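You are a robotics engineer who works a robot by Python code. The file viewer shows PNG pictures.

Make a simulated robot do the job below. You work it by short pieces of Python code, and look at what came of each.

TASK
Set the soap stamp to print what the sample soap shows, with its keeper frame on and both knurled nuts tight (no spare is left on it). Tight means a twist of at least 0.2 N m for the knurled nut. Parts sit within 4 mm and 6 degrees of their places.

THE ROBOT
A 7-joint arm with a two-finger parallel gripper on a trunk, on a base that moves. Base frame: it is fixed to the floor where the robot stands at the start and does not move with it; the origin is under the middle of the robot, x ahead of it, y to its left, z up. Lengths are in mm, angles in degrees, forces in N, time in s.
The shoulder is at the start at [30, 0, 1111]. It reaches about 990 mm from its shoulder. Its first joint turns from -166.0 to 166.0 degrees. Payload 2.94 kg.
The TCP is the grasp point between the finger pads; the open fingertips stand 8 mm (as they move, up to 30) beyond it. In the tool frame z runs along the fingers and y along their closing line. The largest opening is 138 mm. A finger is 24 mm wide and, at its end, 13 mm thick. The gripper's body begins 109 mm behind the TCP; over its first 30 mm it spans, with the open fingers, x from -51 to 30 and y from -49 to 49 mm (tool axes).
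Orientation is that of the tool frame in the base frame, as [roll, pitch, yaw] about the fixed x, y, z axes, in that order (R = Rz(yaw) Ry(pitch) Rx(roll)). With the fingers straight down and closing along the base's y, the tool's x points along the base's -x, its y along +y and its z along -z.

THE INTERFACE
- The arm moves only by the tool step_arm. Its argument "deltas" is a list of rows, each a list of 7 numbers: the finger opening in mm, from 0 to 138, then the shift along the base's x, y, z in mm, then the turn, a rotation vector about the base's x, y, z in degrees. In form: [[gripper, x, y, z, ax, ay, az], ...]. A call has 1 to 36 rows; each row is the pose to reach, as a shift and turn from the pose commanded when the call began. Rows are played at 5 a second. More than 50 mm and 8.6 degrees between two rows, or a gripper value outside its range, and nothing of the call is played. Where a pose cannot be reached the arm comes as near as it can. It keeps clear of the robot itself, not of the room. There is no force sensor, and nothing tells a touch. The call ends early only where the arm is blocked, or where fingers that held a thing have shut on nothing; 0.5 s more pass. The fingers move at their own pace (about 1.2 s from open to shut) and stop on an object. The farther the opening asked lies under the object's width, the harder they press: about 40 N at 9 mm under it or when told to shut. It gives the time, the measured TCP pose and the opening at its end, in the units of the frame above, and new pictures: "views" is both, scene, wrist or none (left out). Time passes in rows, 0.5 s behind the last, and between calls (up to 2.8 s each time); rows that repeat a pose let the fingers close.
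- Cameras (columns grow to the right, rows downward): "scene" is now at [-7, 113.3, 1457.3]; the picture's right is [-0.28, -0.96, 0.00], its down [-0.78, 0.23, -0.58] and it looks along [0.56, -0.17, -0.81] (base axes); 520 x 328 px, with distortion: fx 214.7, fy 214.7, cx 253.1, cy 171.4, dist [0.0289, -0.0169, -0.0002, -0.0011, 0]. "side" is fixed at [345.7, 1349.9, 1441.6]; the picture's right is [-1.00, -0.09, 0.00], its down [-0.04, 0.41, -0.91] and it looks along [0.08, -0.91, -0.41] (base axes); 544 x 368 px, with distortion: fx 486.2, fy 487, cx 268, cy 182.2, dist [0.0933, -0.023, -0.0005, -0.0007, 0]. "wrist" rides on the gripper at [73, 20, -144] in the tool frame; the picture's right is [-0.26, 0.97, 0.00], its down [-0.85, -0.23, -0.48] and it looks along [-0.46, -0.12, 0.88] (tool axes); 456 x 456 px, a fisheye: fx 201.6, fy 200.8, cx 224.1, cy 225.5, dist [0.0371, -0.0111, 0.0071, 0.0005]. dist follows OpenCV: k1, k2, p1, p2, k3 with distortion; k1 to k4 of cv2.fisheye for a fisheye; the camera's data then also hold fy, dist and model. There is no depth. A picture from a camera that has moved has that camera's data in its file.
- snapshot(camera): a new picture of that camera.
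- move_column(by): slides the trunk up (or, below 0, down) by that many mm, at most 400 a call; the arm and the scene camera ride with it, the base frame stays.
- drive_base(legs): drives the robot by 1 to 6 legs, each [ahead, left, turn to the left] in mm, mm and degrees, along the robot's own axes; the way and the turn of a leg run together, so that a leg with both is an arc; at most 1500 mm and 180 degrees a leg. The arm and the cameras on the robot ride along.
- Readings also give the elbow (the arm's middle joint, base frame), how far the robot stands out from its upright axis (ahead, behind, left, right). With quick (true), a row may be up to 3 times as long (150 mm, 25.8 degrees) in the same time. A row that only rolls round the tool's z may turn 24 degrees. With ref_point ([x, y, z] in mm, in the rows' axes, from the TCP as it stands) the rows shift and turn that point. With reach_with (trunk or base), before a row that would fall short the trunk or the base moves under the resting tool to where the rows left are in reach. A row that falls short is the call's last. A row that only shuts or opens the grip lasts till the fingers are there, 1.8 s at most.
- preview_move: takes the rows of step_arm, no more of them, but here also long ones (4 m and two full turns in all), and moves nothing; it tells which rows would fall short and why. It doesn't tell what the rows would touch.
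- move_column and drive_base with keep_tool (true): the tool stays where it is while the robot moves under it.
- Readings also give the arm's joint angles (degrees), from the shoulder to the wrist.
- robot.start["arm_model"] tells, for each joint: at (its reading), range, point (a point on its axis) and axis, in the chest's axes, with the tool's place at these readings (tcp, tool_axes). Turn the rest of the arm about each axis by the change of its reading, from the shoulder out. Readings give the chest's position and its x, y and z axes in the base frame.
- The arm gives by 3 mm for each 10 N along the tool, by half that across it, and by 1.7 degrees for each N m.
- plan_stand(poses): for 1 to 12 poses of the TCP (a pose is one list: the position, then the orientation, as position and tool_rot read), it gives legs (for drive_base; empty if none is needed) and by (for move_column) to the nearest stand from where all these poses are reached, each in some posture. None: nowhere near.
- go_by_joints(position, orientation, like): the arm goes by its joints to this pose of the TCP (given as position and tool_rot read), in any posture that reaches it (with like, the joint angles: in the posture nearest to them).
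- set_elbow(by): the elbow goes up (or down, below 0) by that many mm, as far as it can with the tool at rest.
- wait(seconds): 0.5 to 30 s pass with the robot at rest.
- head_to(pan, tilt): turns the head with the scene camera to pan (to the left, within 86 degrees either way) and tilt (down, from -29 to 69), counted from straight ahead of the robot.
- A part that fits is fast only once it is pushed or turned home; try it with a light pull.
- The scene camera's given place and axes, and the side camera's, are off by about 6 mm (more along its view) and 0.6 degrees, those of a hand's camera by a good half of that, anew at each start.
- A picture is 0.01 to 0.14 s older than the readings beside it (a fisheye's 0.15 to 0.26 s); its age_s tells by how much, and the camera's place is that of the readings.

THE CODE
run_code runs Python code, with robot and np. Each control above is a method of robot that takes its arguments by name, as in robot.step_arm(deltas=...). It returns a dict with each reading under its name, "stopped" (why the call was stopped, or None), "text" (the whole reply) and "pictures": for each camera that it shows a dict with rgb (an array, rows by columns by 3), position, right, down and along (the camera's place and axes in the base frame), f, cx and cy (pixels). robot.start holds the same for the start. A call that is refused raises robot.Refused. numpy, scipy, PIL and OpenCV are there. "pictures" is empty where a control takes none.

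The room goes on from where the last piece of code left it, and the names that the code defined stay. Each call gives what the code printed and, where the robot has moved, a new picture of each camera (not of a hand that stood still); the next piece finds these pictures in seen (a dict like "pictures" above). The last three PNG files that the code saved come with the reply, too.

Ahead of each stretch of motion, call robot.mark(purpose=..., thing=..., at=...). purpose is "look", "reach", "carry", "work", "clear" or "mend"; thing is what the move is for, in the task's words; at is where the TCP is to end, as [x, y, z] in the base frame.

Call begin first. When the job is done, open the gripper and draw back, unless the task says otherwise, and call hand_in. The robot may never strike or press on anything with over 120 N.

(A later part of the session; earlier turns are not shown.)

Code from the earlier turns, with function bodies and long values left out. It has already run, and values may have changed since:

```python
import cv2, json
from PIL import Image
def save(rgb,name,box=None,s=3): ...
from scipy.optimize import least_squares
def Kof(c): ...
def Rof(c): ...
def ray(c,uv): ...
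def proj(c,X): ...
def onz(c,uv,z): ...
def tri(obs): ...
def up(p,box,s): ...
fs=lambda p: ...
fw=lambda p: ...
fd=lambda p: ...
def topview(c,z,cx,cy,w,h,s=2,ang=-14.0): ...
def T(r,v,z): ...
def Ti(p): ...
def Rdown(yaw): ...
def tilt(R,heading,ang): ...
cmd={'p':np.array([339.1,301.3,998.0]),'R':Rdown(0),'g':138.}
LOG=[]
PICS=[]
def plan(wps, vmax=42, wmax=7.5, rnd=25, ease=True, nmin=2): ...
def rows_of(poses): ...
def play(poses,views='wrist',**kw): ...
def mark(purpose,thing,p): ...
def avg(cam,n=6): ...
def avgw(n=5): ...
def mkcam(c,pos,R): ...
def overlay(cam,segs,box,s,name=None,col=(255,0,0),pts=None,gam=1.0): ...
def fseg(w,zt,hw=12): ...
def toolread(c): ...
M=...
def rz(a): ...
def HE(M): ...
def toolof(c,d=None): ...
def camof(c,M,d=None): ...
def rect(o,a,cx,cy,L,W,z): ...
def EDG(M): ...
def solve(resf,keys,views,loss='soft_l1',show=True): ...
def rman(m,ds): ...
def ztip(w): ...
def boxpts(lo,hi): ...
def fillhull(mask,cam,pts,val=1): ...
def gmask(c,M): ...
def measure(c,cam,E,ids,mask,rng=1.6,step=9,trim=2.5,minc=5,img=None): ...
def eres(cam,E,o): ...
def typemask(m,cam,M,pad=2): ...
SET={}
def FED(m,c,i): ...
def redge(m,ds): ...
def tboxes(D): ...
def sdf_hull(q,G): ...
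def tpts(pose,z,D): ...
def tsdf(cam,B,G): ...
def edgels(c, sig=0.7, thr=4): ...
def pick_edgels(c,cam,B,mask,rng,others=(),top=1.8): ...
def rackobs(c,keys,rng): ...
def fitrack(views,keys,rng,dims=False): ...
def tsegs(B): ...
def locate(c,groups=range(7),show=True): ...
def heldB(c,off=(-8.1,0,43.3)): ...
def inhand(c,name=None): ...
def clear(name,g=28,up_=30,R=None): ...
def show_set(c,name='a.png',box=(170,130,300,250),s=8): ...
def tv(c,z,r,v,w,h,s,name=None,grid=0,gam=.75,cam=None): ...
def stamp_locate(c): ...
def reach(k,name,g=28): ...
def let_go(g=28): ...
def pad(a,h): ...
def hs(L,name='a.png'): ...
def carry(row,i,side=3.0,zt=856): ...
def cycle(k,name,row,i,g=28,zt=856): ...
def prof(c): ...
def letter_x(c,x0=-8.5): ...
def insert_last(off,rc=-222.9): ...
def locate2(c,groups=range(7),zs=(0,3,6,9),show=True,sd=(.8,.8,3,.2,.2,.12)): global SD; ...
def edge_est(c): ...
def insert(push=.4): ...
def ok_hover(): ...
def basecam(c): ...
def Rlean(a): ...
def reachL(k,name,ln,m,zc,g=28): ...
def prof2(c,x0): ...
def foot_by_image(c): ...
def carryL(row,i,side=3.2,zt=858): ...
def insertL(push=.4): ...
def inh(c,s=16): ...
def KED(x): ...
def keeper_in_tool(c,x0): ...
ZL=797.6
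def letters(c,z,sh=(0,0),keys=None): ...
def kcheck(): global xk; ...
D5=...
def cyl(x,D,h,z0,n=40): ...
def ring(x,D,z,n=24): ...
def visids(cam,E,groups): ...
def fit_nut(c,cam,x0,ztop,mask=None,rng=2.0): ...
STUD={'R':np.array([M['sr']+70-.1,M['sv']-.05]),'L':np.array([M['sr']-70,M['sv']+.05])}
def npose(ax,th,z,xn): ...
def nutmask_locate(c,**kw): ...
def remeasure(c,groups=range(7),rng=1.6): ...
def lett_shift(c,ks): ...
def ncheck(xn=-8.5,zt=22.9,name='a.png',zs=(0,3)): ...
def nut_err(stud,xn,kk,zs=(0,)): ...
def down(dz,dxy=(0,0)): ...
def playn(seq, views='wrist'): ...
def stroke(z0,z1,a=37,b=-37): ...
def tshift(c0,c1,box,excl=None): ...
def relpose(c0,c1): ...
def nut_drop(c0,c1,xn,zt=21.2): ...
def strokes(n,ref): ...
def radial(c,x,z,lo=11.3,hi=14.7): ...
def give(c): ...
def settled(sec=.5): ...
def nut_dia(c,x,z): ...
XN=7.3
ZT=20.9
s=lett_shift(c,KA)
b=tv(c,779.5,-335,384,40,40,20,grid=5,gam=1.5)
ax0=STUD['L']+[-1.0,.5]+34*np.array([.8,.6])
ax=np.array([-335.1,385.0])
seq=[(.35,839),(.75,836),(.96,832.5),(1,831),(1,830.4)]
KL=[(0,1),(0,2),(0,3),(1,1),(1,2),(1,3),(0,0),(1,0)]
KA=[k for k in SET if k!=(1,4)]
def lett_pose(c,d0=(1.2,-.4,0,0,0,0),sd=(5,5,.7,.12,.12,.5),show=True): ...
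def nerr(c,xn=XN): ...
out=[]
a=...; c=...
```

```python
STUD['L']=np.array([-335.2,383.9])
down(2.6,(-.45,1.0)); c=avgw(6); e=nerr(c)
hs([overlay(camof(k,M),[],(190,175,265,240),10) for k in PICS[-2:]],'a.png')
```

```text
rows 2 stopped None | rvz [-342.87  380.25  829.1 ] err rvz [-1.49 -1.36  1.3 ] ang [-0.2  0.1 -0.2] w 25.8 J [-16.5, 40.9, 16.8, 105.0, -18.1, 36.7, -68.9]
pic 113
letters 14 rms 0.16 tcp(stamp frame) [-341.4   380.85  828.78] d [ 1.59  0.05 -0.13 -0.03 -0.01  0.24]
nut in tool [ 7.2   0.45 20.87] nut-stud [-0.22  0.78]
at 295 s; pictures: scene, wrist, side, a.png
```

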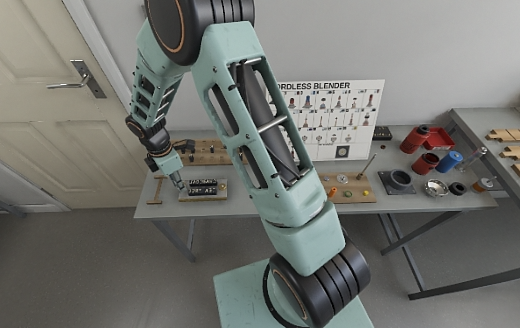

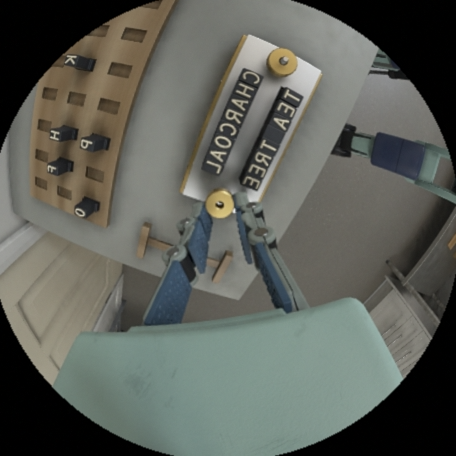

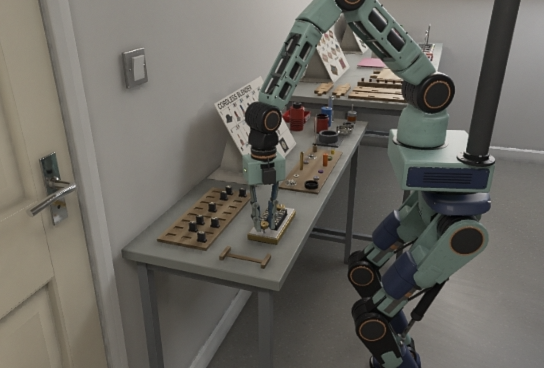

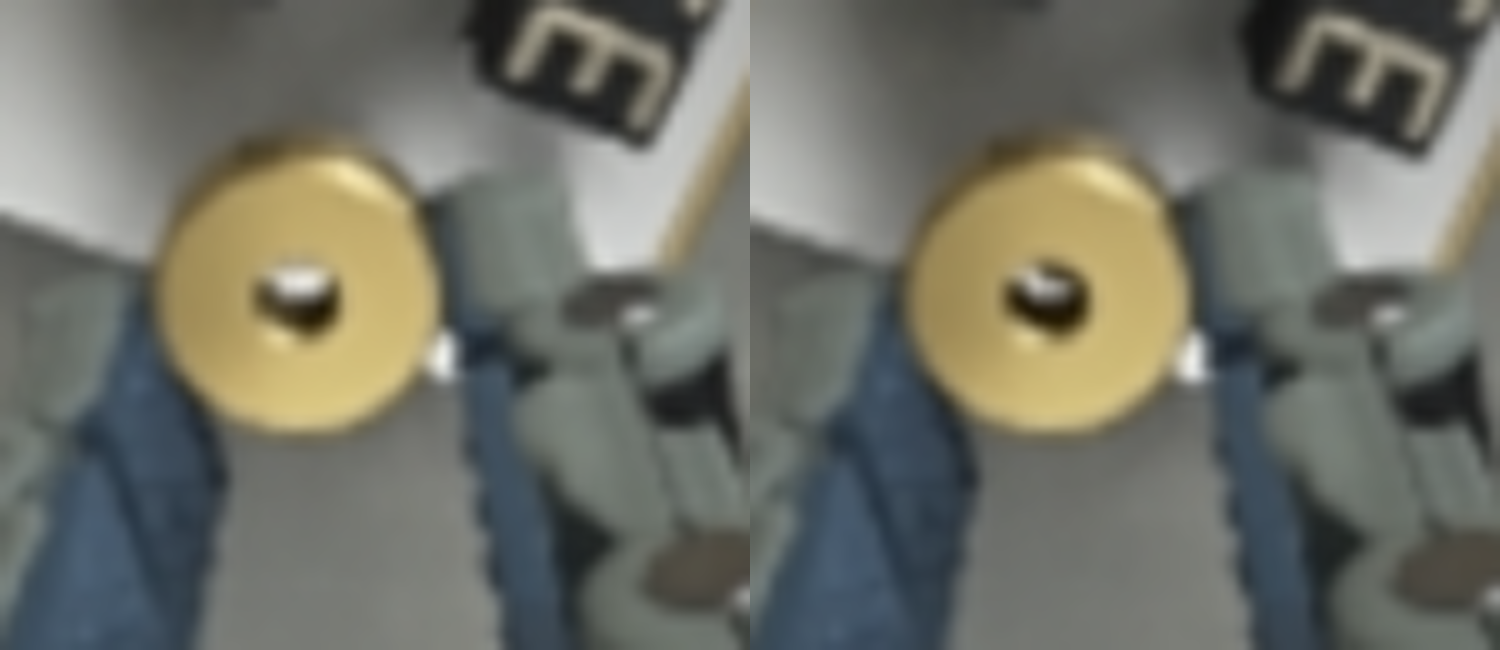

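```python
down(2.0,(.3,-.7)); c=avgw(6); e=nerr(c)
hs([overlay(camof(k,M),[],(190,175,265,240),10) for k in PICS[-2:]],'a.png')
```

```text
rows 2 stopped None | rvz [-340.45  379.2   826.4 ] err rvz [ 0.63 -1.71  0.6 ] ang [-0.2  0.1 -0.2] w 25.8 J [-16.5, 41.0, 16.7, 105.3, -18.1, 36.3, -68.8]
pic 114
letters 14 rms 0.16 tcp(stamp frame) [-340.47  379.61  826.87] d [ 0.75 -0.18  0.78 -0.03 -0.04  0.24]
nut in tool [ 7.27  0.33 20.88] nut-stud [ 0.72 -0.31]
at 296 s; pictures: scene, wrist, side, a.png
```

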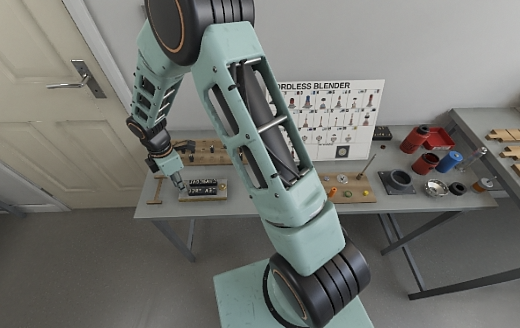

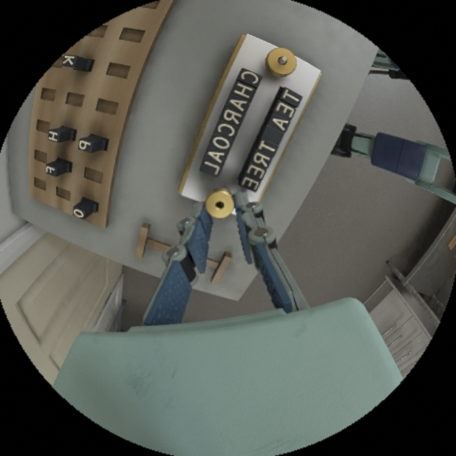

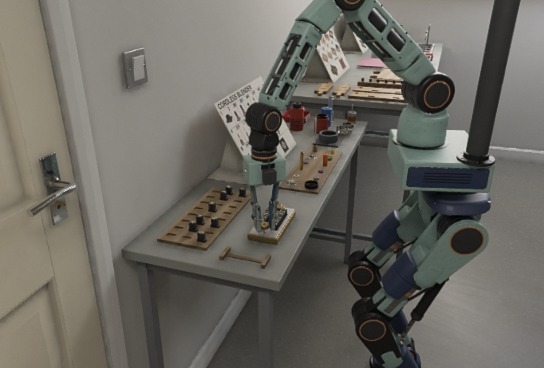

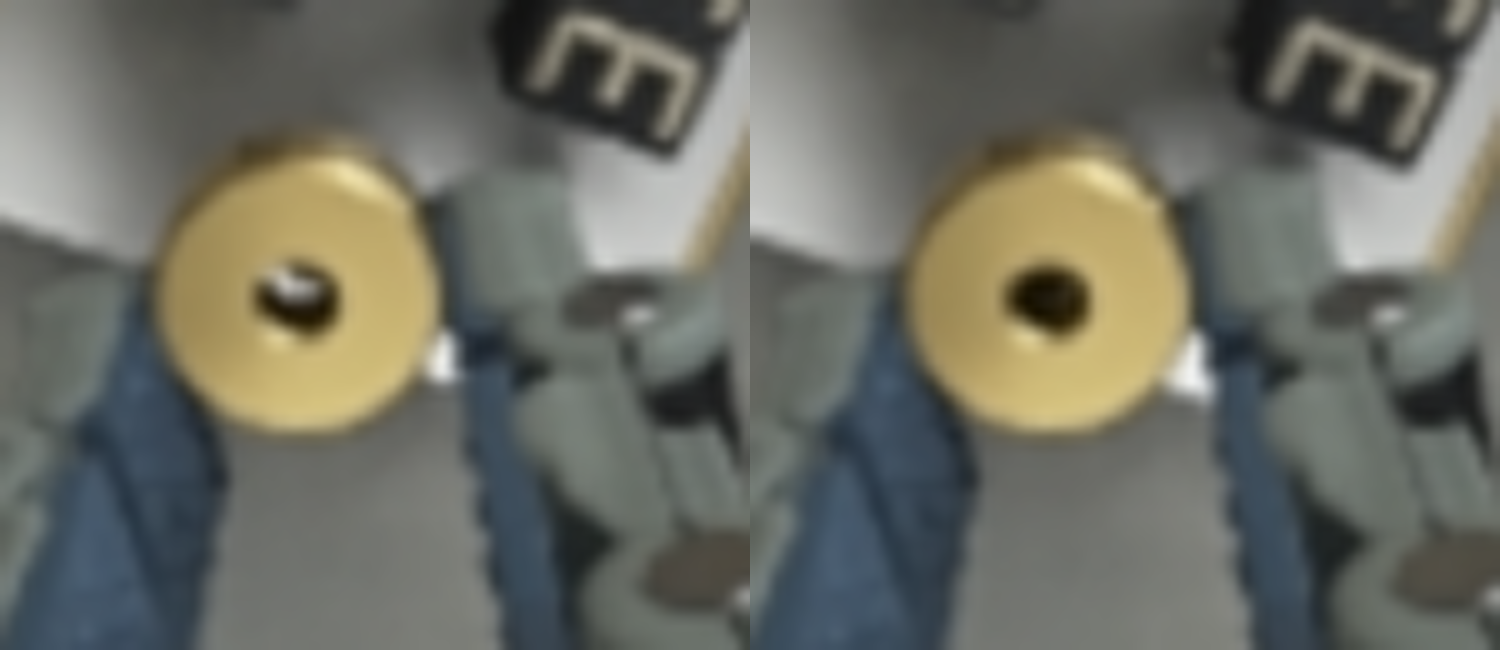

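```python
down(2.6,(-.35,.1)); c=avgw(6); e=nerr(c)
hs([overlay(camof(k,M),[],(190,175,265,240),10) for k in PICS[-2:]],'a.png')
for cm,l in LOG:
    q=Ti(cm['p'])
    if abs(q[0]+190)<12 and abs(q[1]-384)<12 and q[2]<832: print(l['time_s'],q,Ti(l['position']),cm['g'],l['width'])
```

```text
rows 2 stopped None | rvz [-342.24  379.37  823.2 ] err rvz [-0.81 -1.63  0.  ] ang [-0.18  0.24 -0.2 ] w 25.8 J [-16.5, 41.3, 16.6, 105.3, -18.3, 35.9, -68.7]
pic 115
letters 14 rms 0.17 tcp(stamp frame) [-340.5   380.1   825.03] d [ 2.17  0.89  1.24 -0.04 -0.05  0.26]
nut in tool [ 7.29  0.27 20.86] nut-stud [0.59 0.25]
176.7 [-185.35  387.91  826.3 ] [-185.92  389.39  829.  ] 19 25.0
177.3 [-187.25  387.31  827.5 ] [-187.21  387.52  826.7 ] 19 25.0
178.0 [-188.45  386.4   826.5 ] [-187.72  387.5   826.3 ] 19 25.0
183.3 [-188.27  387.79  830.6 ] [-188.59  387.69  829.9 ] 16 24.8
184.2 [-187.52  388.59  827.7 ] [-188.67  387.98  827.2 ] 16 24.8
185.0 [-187.17  388.34  825.9 ] [-188.21  387.38  825.7 ] 16 24.8
185.8 [-186.87  388.54  821.4 ] [-187.7   388.22  821.4 ] 16 24.8
186.8 [-186.87  388.54  816.9 ] [-188.57  387.18  817.3 ] 16 24.8
187.5 [-186.87  388.54  810.9 ] [-188.88  387.21  814.7 ] 16 24.8
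189.3 [-187.29  378.95  812.3 ] [-188.55  379.66  815.7 ] 16 24.8
197.5 [-187.29  378.95  812.5 ] [-188.77  379.3   814.7 ] 16 25.2
205.5 [-187.29  378.95  812.2 ] [-187.24  378.55  813.7 ] 16 24.9
213.1 [-187.29  378.95  812.76] [-187.14  379.81  813.  ] 20.5 24.9
221.1 [-187.29  378.95  812.32] [-187.43  380.15  813.  ] 20.5 24.9
228.8 [-187.29  378.95  811.88] [-187.65  378.55  812.8 ] 20.5 24.9
236.6 [-187.29  378.95  811.44] [-188.11  379.15  811.4 ] 20.5 24.9
244.7 [-187.29  378.95  811.1 ] [-187.73  378.84  811.6 ] 20.5 24.9
252.6 [-187.29  378.95  810.66] [-187.46  378.6   811.5 ] 20.5 24.9
260.2 [-187.29  378.95  810.6 ] [-186.95  378.21  811.5 ] 20.5 24.9
267.9 [-187.29  378.95  810.6 ] [-184.07  374.49  812.3 ] 20.5 24.1
271.6 [-191.09  384.43  811.2 ] [-191.12  385.41  812.3 ] 19 25.5
272.8 [-191.    383.86  811.2 ] [-190.92  384.64  811.9 ] 19 26.0
274.4 [-191.16  382.72  811.2 ] [-191.8   382.77  811.9 ] 14 24.7
277.6 [-191.72  383.15  811.2 ] [-191.58  382.31  811.7 ] 14 25.3
279.3 [-191.72  383.15  811.2 ] [-191.7   382.38  812.2 ] 31 31.2
at 297 s; pictures: scene, wrist, side, a.png
```

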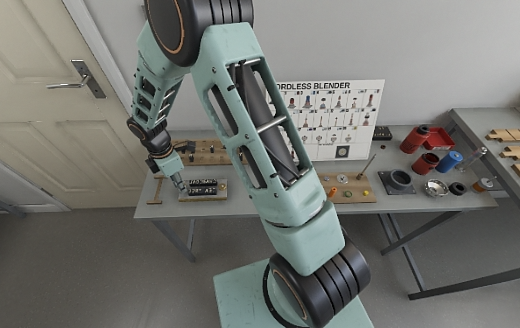

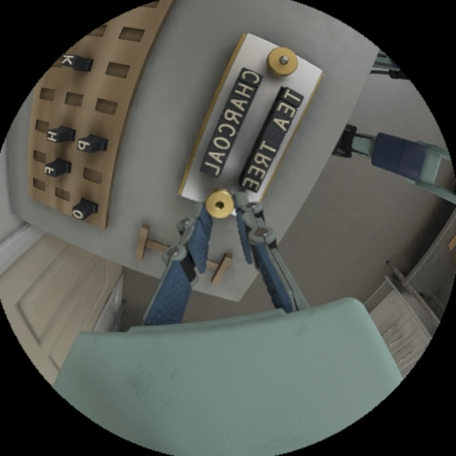

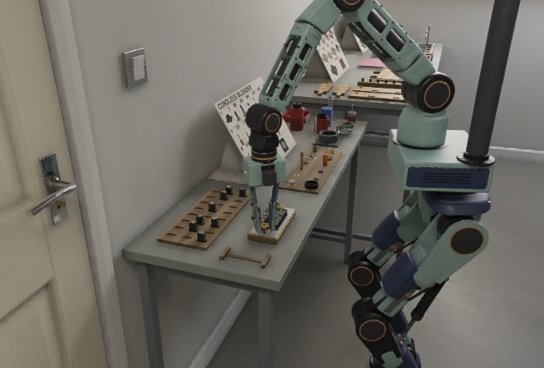

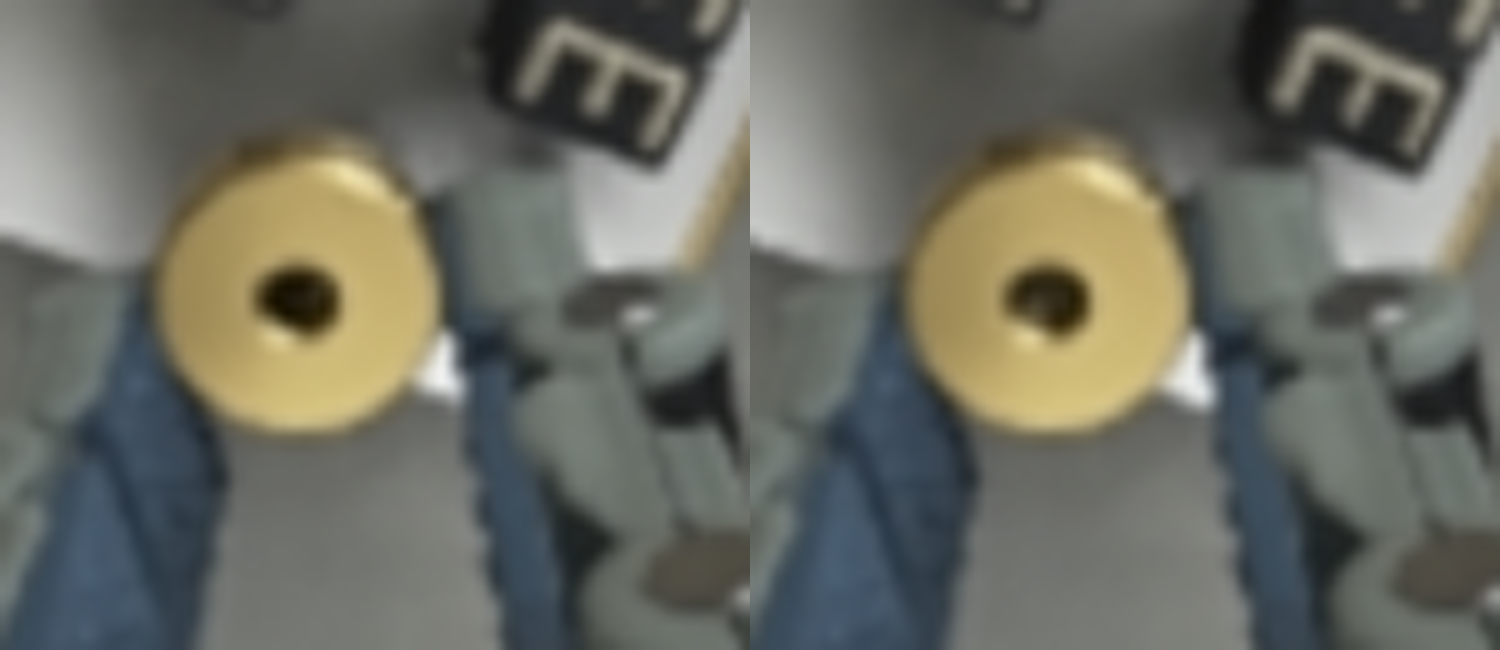

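```python
down(cmd['p'][2]-812.2,(-.1,0)); c=avgw(6); e=nerr(c)
hs([overlay(camof(k,M),[],(190,175,265,240),10) for k in PICS[-2:]],'a.png')
tv(c,797.8,-325,384,80,80,10,'b.png',grid=10);
```

```text
rows 5 stopped None | rvz [-341.93  379.35  814.7 ] err rvz [-0.4  -1.66  2.5 ] ang [-0.12  0.16 -0.2 ] w 25.8 J [-17.0, 42.4, 16.2, 105.1, -18.7, 35.1, -68.3]
pic 116
letters 14 rms 0.19 tcp(stamp frame) [-341.03  379.8   815.6 ] d [ 1.22  0.34  0.35 -0.04 -0.03  0.31]
nut in tool [ 7.27  0.28 20.88] nut-stud [ 0.1  -0.02]
at 298 s; pictures: scene, wrist, side, a.png, b.png
```

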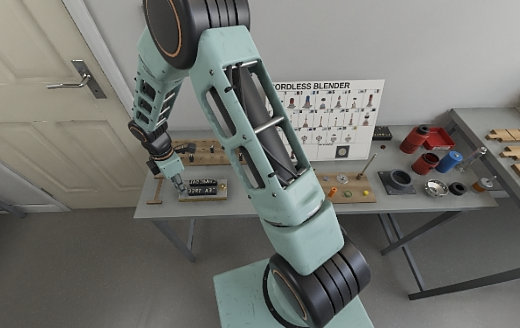

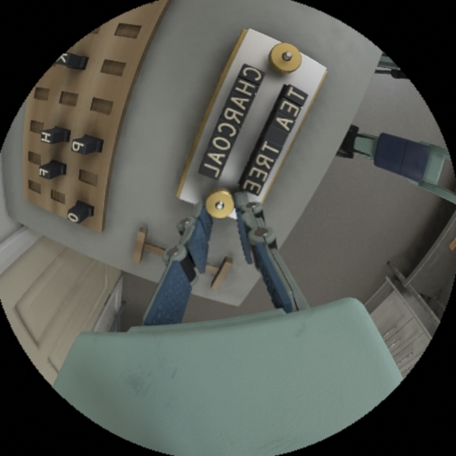

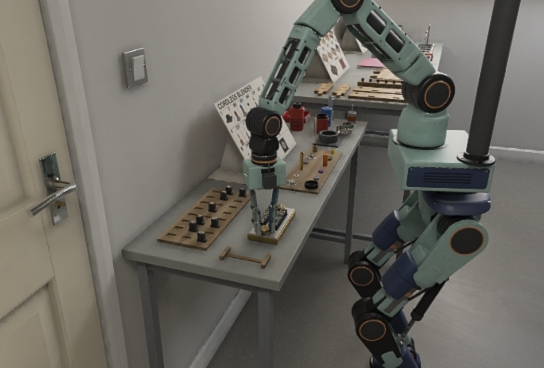

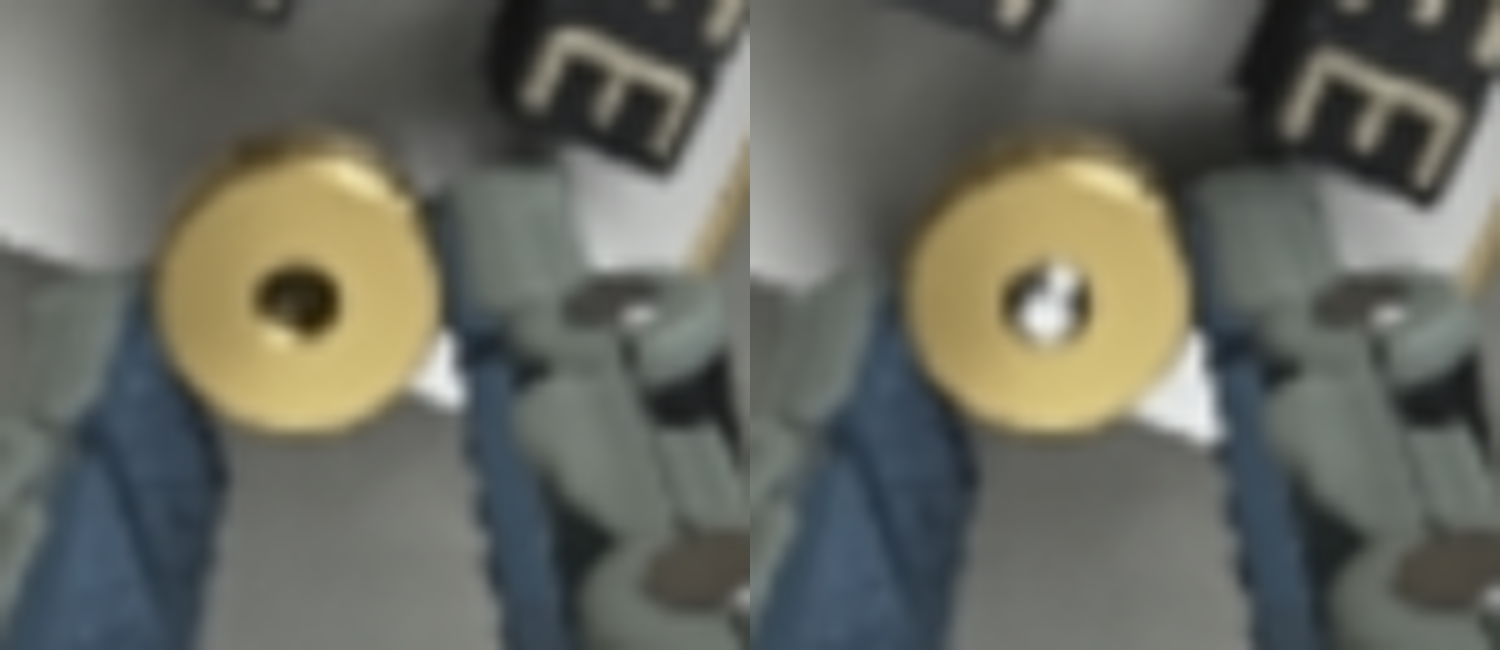

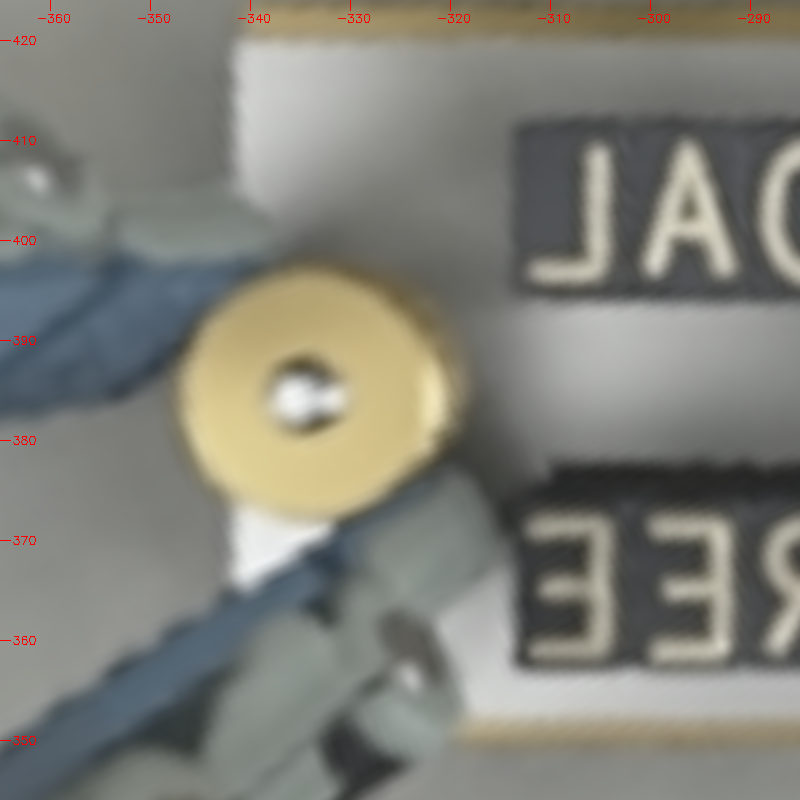

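```python
a0=Ti(cmd['p']+cmd['R'].apply([XN,0,0]))[:2]; print(a0)
NS=dict(xn=XN,ax=np.array([-335.9,384.7]),z=814.9,n=1); HIST=[]
mark('work','knurled nut',npose(NS['ax'],-37,811.2,XN)[0])
r=playn([(t,812.3,16) for t in np.linspace(37,-37,7)[1:]]); c=avgw(6); e=nerr(c); print(give(c))
tv(c,797.8,-325,384,80,80,10,'b.png',grid=10);
```

```text
[-335.7  385.4]
t 299.4 stopped None | rvz [-342.8   390.26  815.4 ] err [-1.07  1.17  3.1 ] ang [0.06 0.08 0.2 ] w 25.8 J [-29.9, 41.8, -1.2, 103.7, 1.5, 34.4, -11.5]
letters 14 rms 0.17 tcp(stamp frame) [-341.25  387.83  815.64] d [ 1.84 -1.93 -0.08  0.03 -0.    4.44]
nut in tool [ 6.96  0.72 20.88] nut-stud [-0.62 -0.39]
[np.float64(0.2), np.float64(0.34)]
at 299 s; pictures: scene, wrist, side, b.png
```

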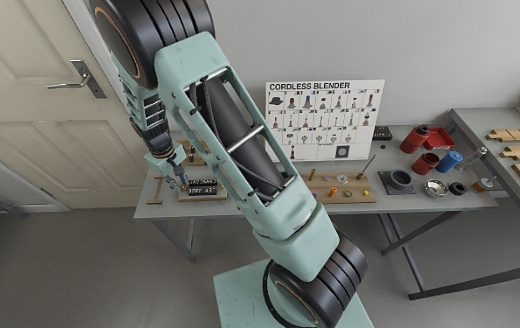

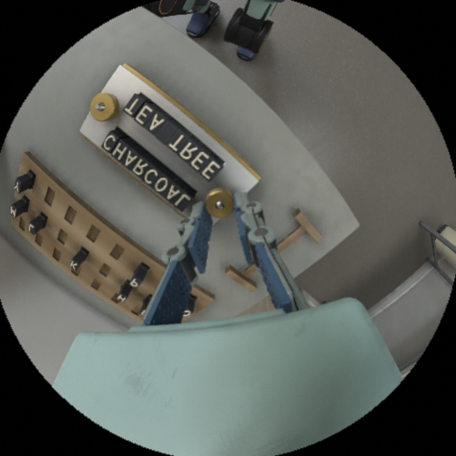

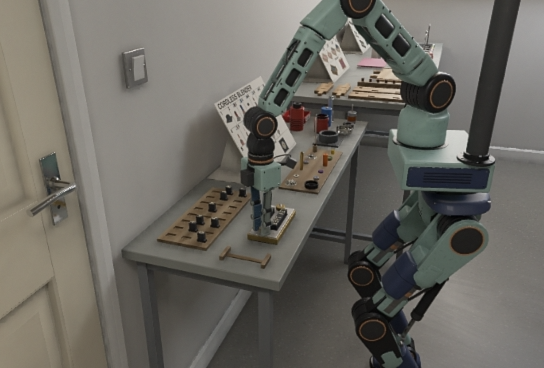

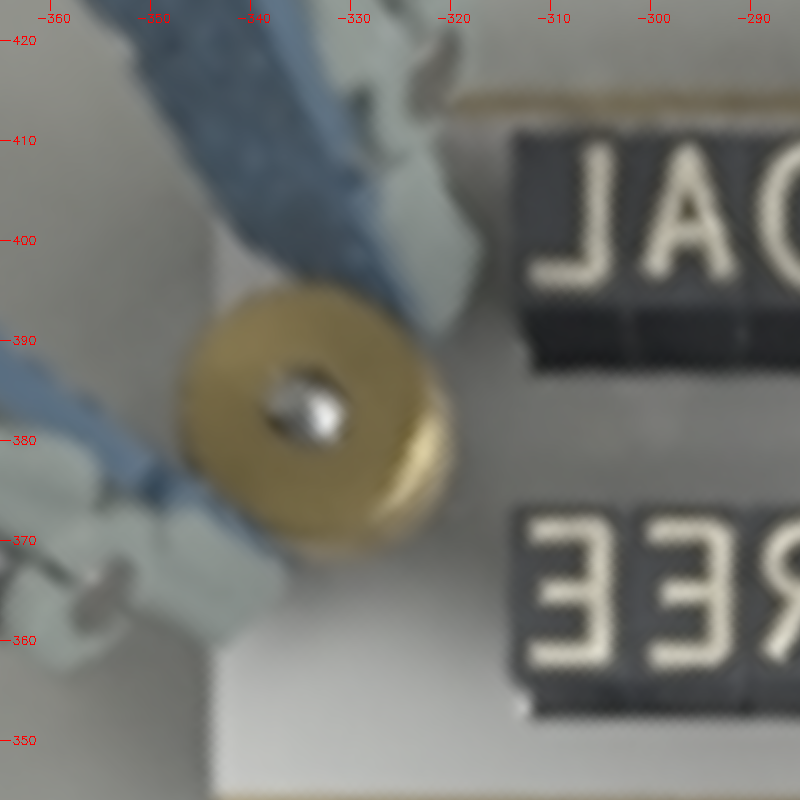

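```python
out=[]
for c in PICS[116],PICS[117]:
    cam=camof(c,M,np.zeros(6)); out.append(tv(c,779.5,-280,430,300,260,3,grid=20,cam=cam))
hs(out,'a.png')
s=avg('side',6); D6=s
hs([np.array(Image.fromarray(k['rgb'][170:270,200:320]).resize((840,700),Image.BICUBIC)) for k in(D5,s)],'s.png')
```

```text
at 299 s; pictures: a.png, s.png
```

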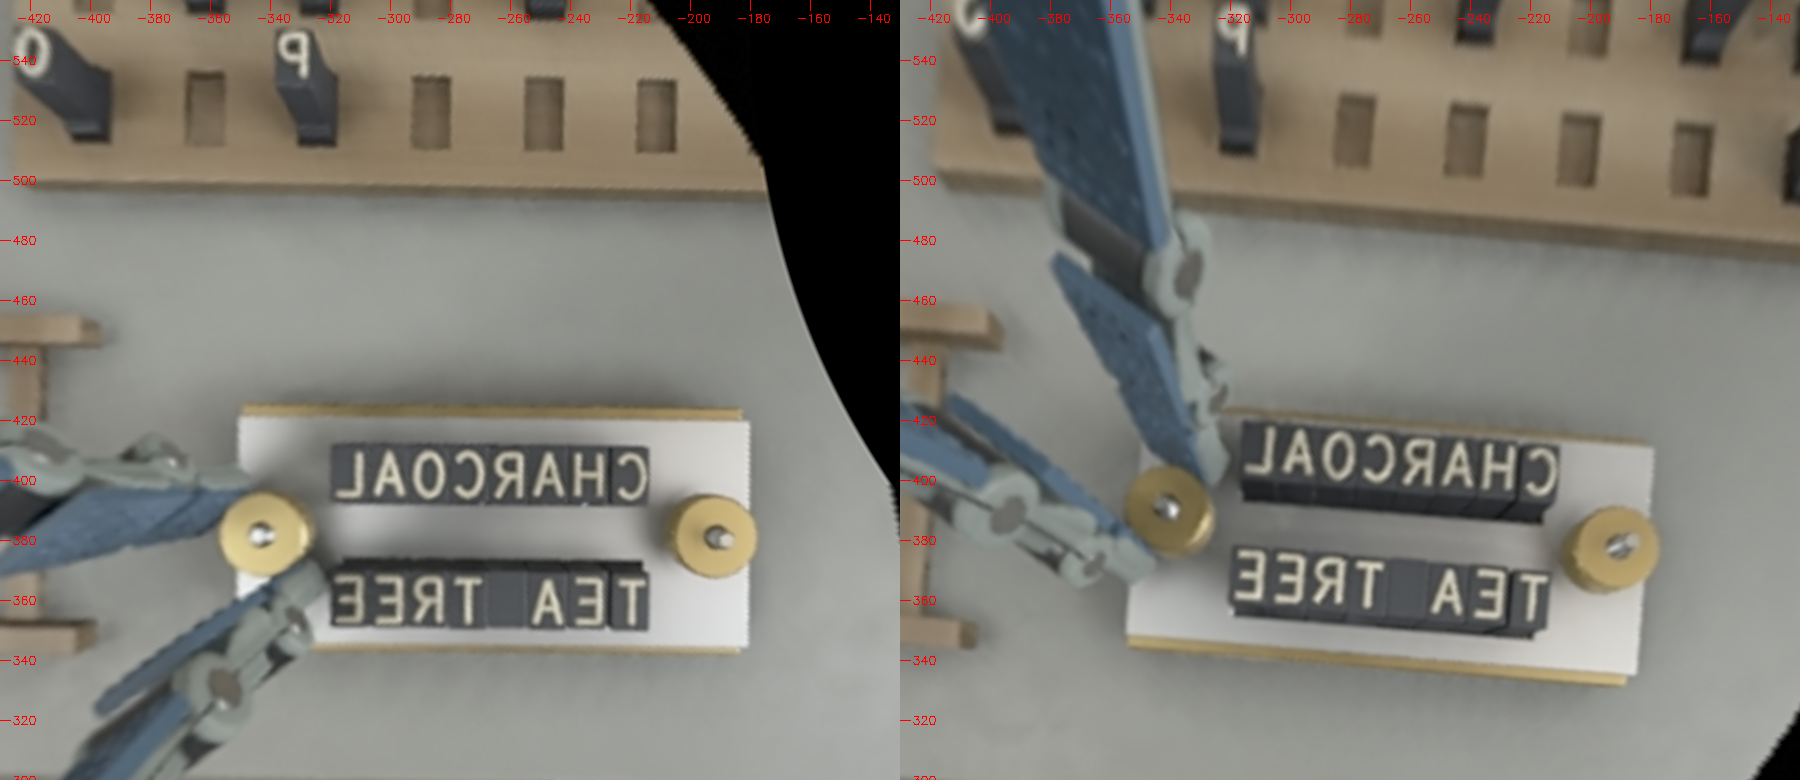

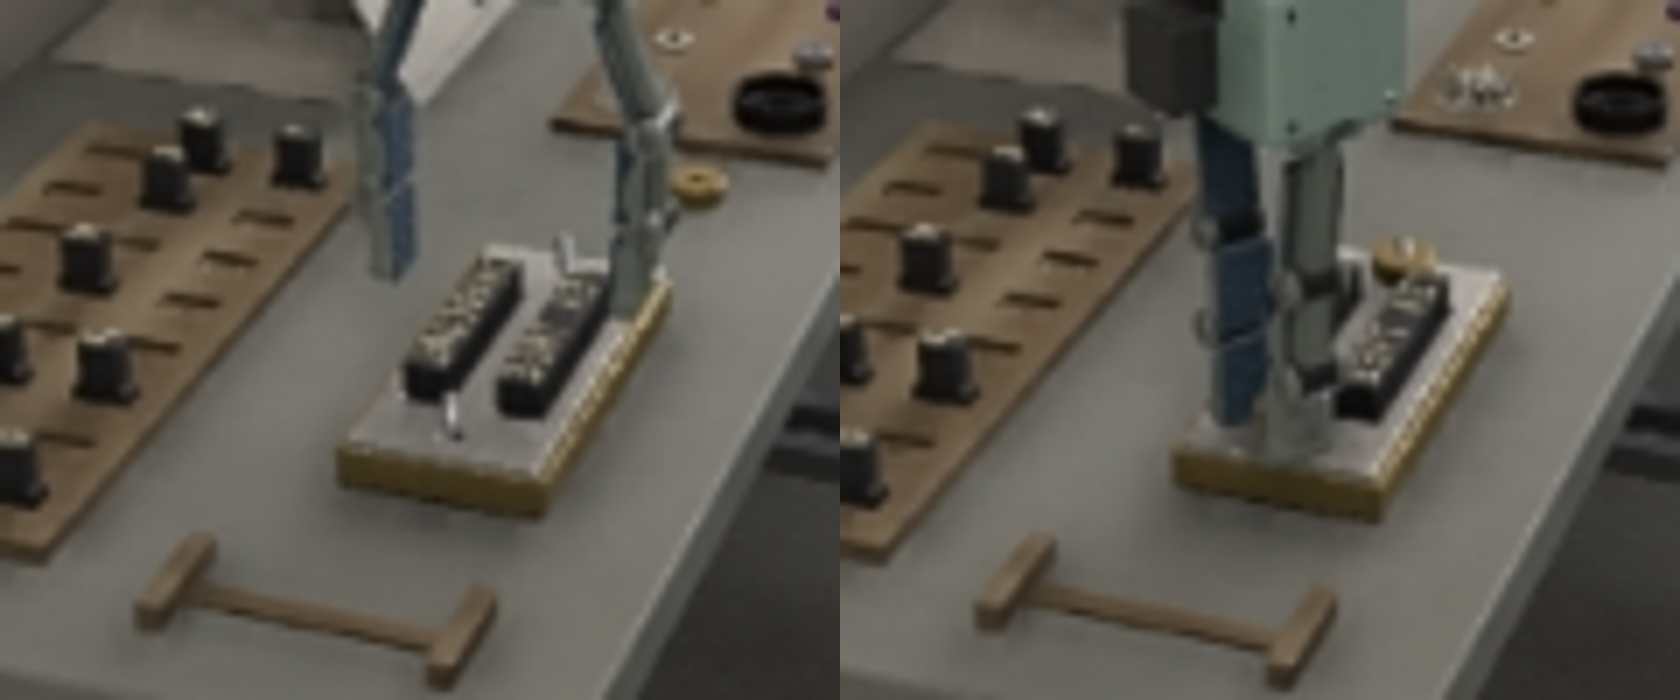

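```python
REF=PICS[117]; NS['xn']=7.7; GN=16; stroke.z=814.5
r=playn(stroke(814.9,812.7)+stroke(814.7,812.5)); NS['n']=3; NS['z']=814.6
c=avgw(4); print(give(c)); HIST.append(nut_drop(REF,c,7.1)[0])
hs([overlay(camof(k,M),[],(190,175,265,240),10) for k in (REF,c)],'a.png')
```

```text
t 307.1 stopped None | rvz [-343.38  390.53  815.5 ] err [-1.33  1.2   3.  ] ang [ 0.26  0.18 -0.2 ] w 25.1 J [-29.4, 41.7, -0.5, 103.8, 0.5, 34.2, -10.3]
[np.float64(-0.2), np.float64(-0.04)]
hand moved [-0.67  0.3   0.03  0.16  0.04 -0.4 ] n 123 fit 0.05 nut dz -0.08
at 307 s; pictures: scene, wrist, side, a.png
```

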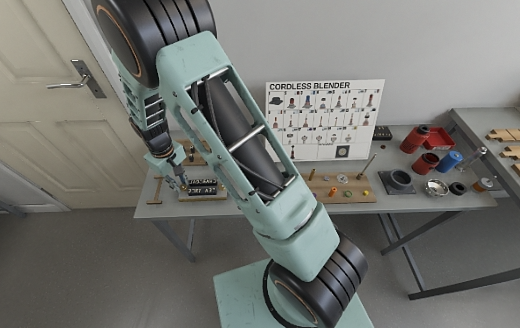

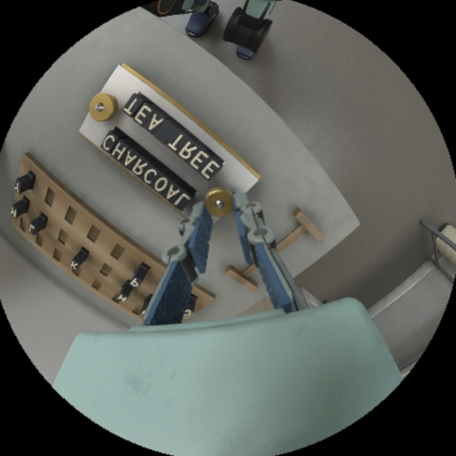

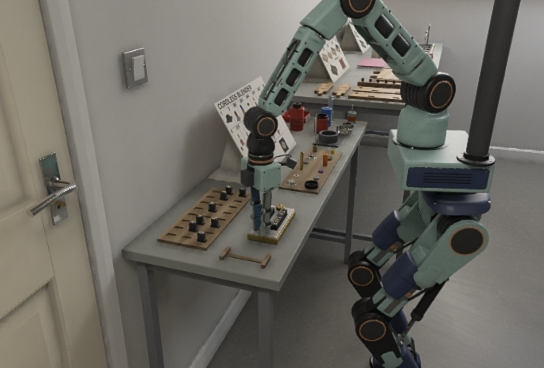

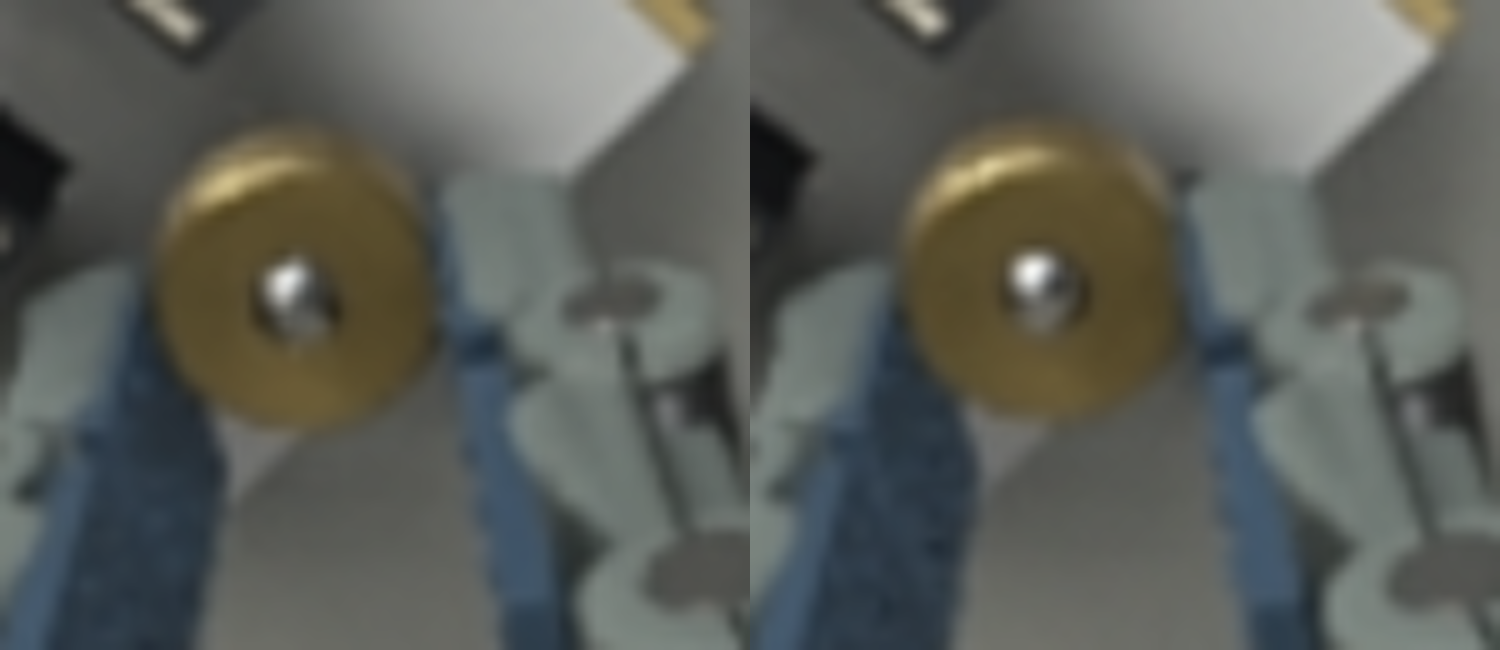

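```python
stroke.z=814.5
r=playn(stroke(814.6,812.4)+stroke(814.4,812.2)); NS['n']=5; NS['z']=814.1
c=avgw(4); print(give(c)); HIST.append(nut_drop(REF,c,7.1)[0])
hs([overlay(camof(k,M),[],(190,175,265,240),10) for k in (REF,c)],'a.png')
```

```text
t 314.8 stopped None | rvz [-343.04  390.41  815.1 ] err [-0.99  1.07  2.9 ] ang [ 0.2  0.1 -0.2] w 24.8 J [-30.2, 41.9, -1.6, 103.7, 1.7, 34.3, -11.3]
[np.float64(-0.2), np.float64(-0.25)]
hand moved [-0.34  0.04 -0.3   0.19 -0.04 -0.07] n 123 fit 0.04 nut dz -0.23
at 315 s; pictures: scene, wrist, side, a.png
```

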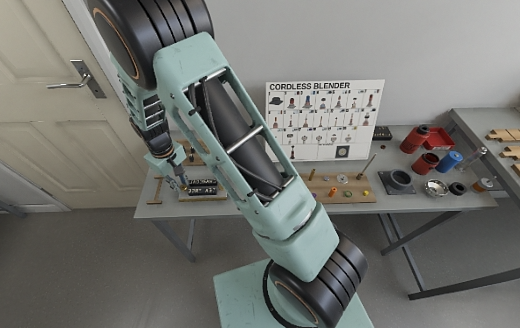

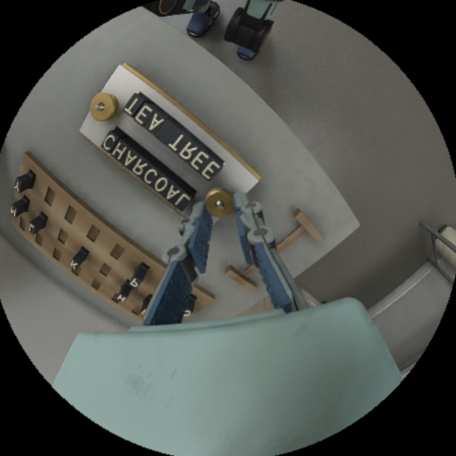

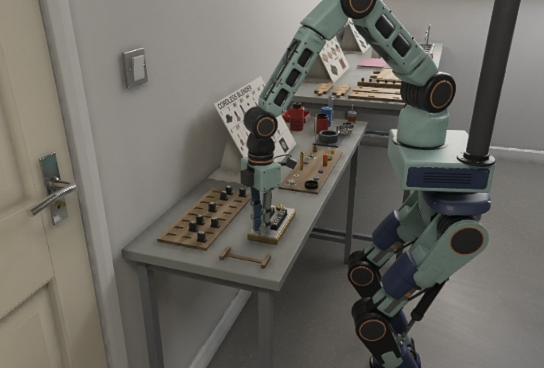

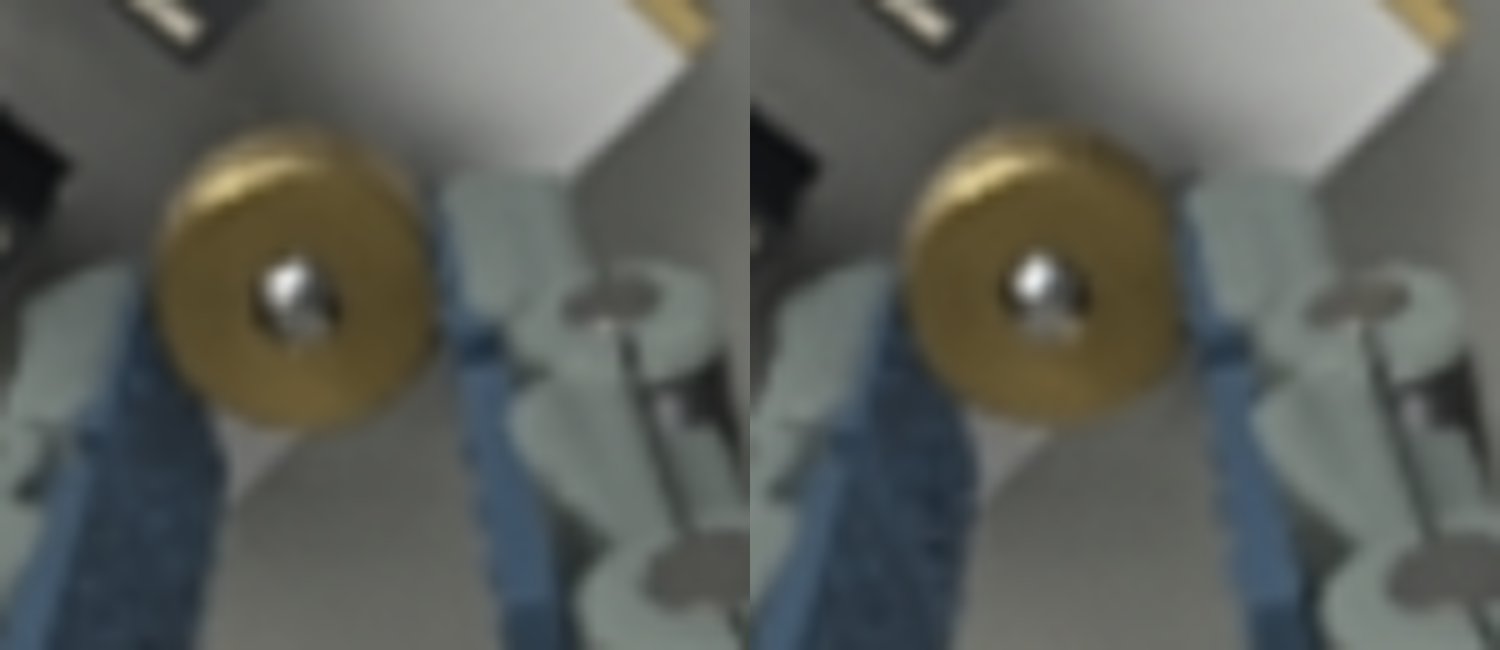

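```python
ids=[i for i,k in enumerate(PICS) if np.linalg.norm(Ti(k['cmd']['p'])[:2]-[-187.29,378.95])<.2]; print(ids)
for i in ids[1:]: nut_drop(PICS[ids[0]],PICS[i],-7.9)
# nut against its own stud tip
def tip_rel(c0,c1,xn):
    p,R=toolof(c0); cam0=camof(c0,M); X=p+R.apply([xn,0,ZT]); q=proj(cam0,X); b=np.round(q).astype(int)
    u=proj(cam0,X+R.apply([1,0,0]))-q; u/=np.linalg.norm(u); box=(b[0]-17,b[1]-17,b[0]+17,b[1]+17)
    s=tshift(c0,c1,box,lambda x,y:(np.hypot(x-q[0],y-q[1])>8)&(np.hypot(x-q[0],y-q[1])<15)&(np.abs((x-q[0])*u[1]-(y-q[1])*u[0])<9)&((x-q[0])*u[0]+(y-q[1])*u[1]<0))
    t=tshift(c0,c1,box,lambda x,y:np.hypot(x-q[0],y-q[1])<3)
    dz=proj(cam0,X+[0,0,1])-q; return s,t,dz,(s-t)@dz/(dz@dz)
for i in(118,119): print(tip_rel(REF,PICS[i],7.1))
```

```text
[89, 90, 91, 92, 93, 94, 95, 96, 97, 98, 99]
hand moved [ 0.25 -0.43 -1.17  0.1   0.12 -2.04] n 40 fit 0.09 nut dz -0.94
hand moved [-0.04  0.2  -1.64 -0.03  0.05  1.12] n 40 fit 0.07 nut dz -1.06
hand moved [ 0.6  -0.51 -1.72 -0.1  -0.05 -0.65] n 40 fit 0.05 nut dz -1.21
hand moved [ 0.52 -0.1  -1.67 -0.   -0.02  1.91] n 40 fit 0.09 nut dz -1.64
hand moved [ 1.11 -0.87 -2.65 -0.36 -0.19 -1.49] n 40 fit 0.09 nut dz -2.19
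hand moved [ 0.24  0.17 -3.27 -0.06  0.08  1.83] n 40 fit 0.11 nut dz -2.73
hand moved [ 0.65 -0.7  -3.13  0.2   0.18 -1.59] n 40 fit 0.07 nut dz -3.76
hand moved [ 0.65 -0.45 -3.94 -0.02  0.07 -0.46] n 40 fit 0.08 nut dz -3.38
hand moved [ 1.16 -0.73 -3.9  -0.21 -0.22  0.44] n 40 fit 0.07 nut dz -4.12
hand moved [ 5.2  -5.38 -4.7  -0.53 -0.79 -1.06] n 40 fit 0.13 nut dz -19.82
(array([-0.03, -0.89]), array([-0.31, -0.98]), array([-0.02,  0.43]), np.float64(0.18079333456226138))
(array([-0.  , -0.36]), array([-0.02, -0.31]), array([-0.02,  0.43]), np.float64(-0.12606012481110082))
at 315 s; pictures: none, as the robot has not moved
```

```python
mark('work','knurled nut',npose(NS['ax'],-37,818,NS['xn'])[0])
r=playn([(-37,816.5,16),(-37,818,16)]); c=avgw(6); nut_drop(REF,c,7.1); print(tip_rel(REF,c,7.1)); nerr(c)
hs([overlay(camof(k,M),[],(190,175,265,240),10) for k in (REF,c)],'a.png')
```

```text
t 315.3 stopped None | rvz [-343.01  390.31  815.1 ] err [-0.96  0.98 -2.9 ] ang [ 0.28  0.04 -0.2 ] w 24.8 J [-30.3, 41.6, -1.6, 104.0, 1.7, 34.1, -11.2]
hand moved [-0.13  0.38 -0.43  0.24 -0.07 -4.55] n 123 fit 0.2 nut dz -0.1
(array([ 0.13, -0.34]), array([-0.21, -0.21]), array([-0.02,  0.43]), np.float64(-0.3440851883313918))
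letters 14 rms 0.17 tcp(stamp frame) [-341.19  388.31  815.45] d [ 0.91 -1.63 -0.16  0.04  0.03  0.34]
nut in tool [ 7.82 -0.11 20.86] nut-stud [ 0.27 -0.05]
at 315 s; pictures: scene, wrist, side, a.png
```

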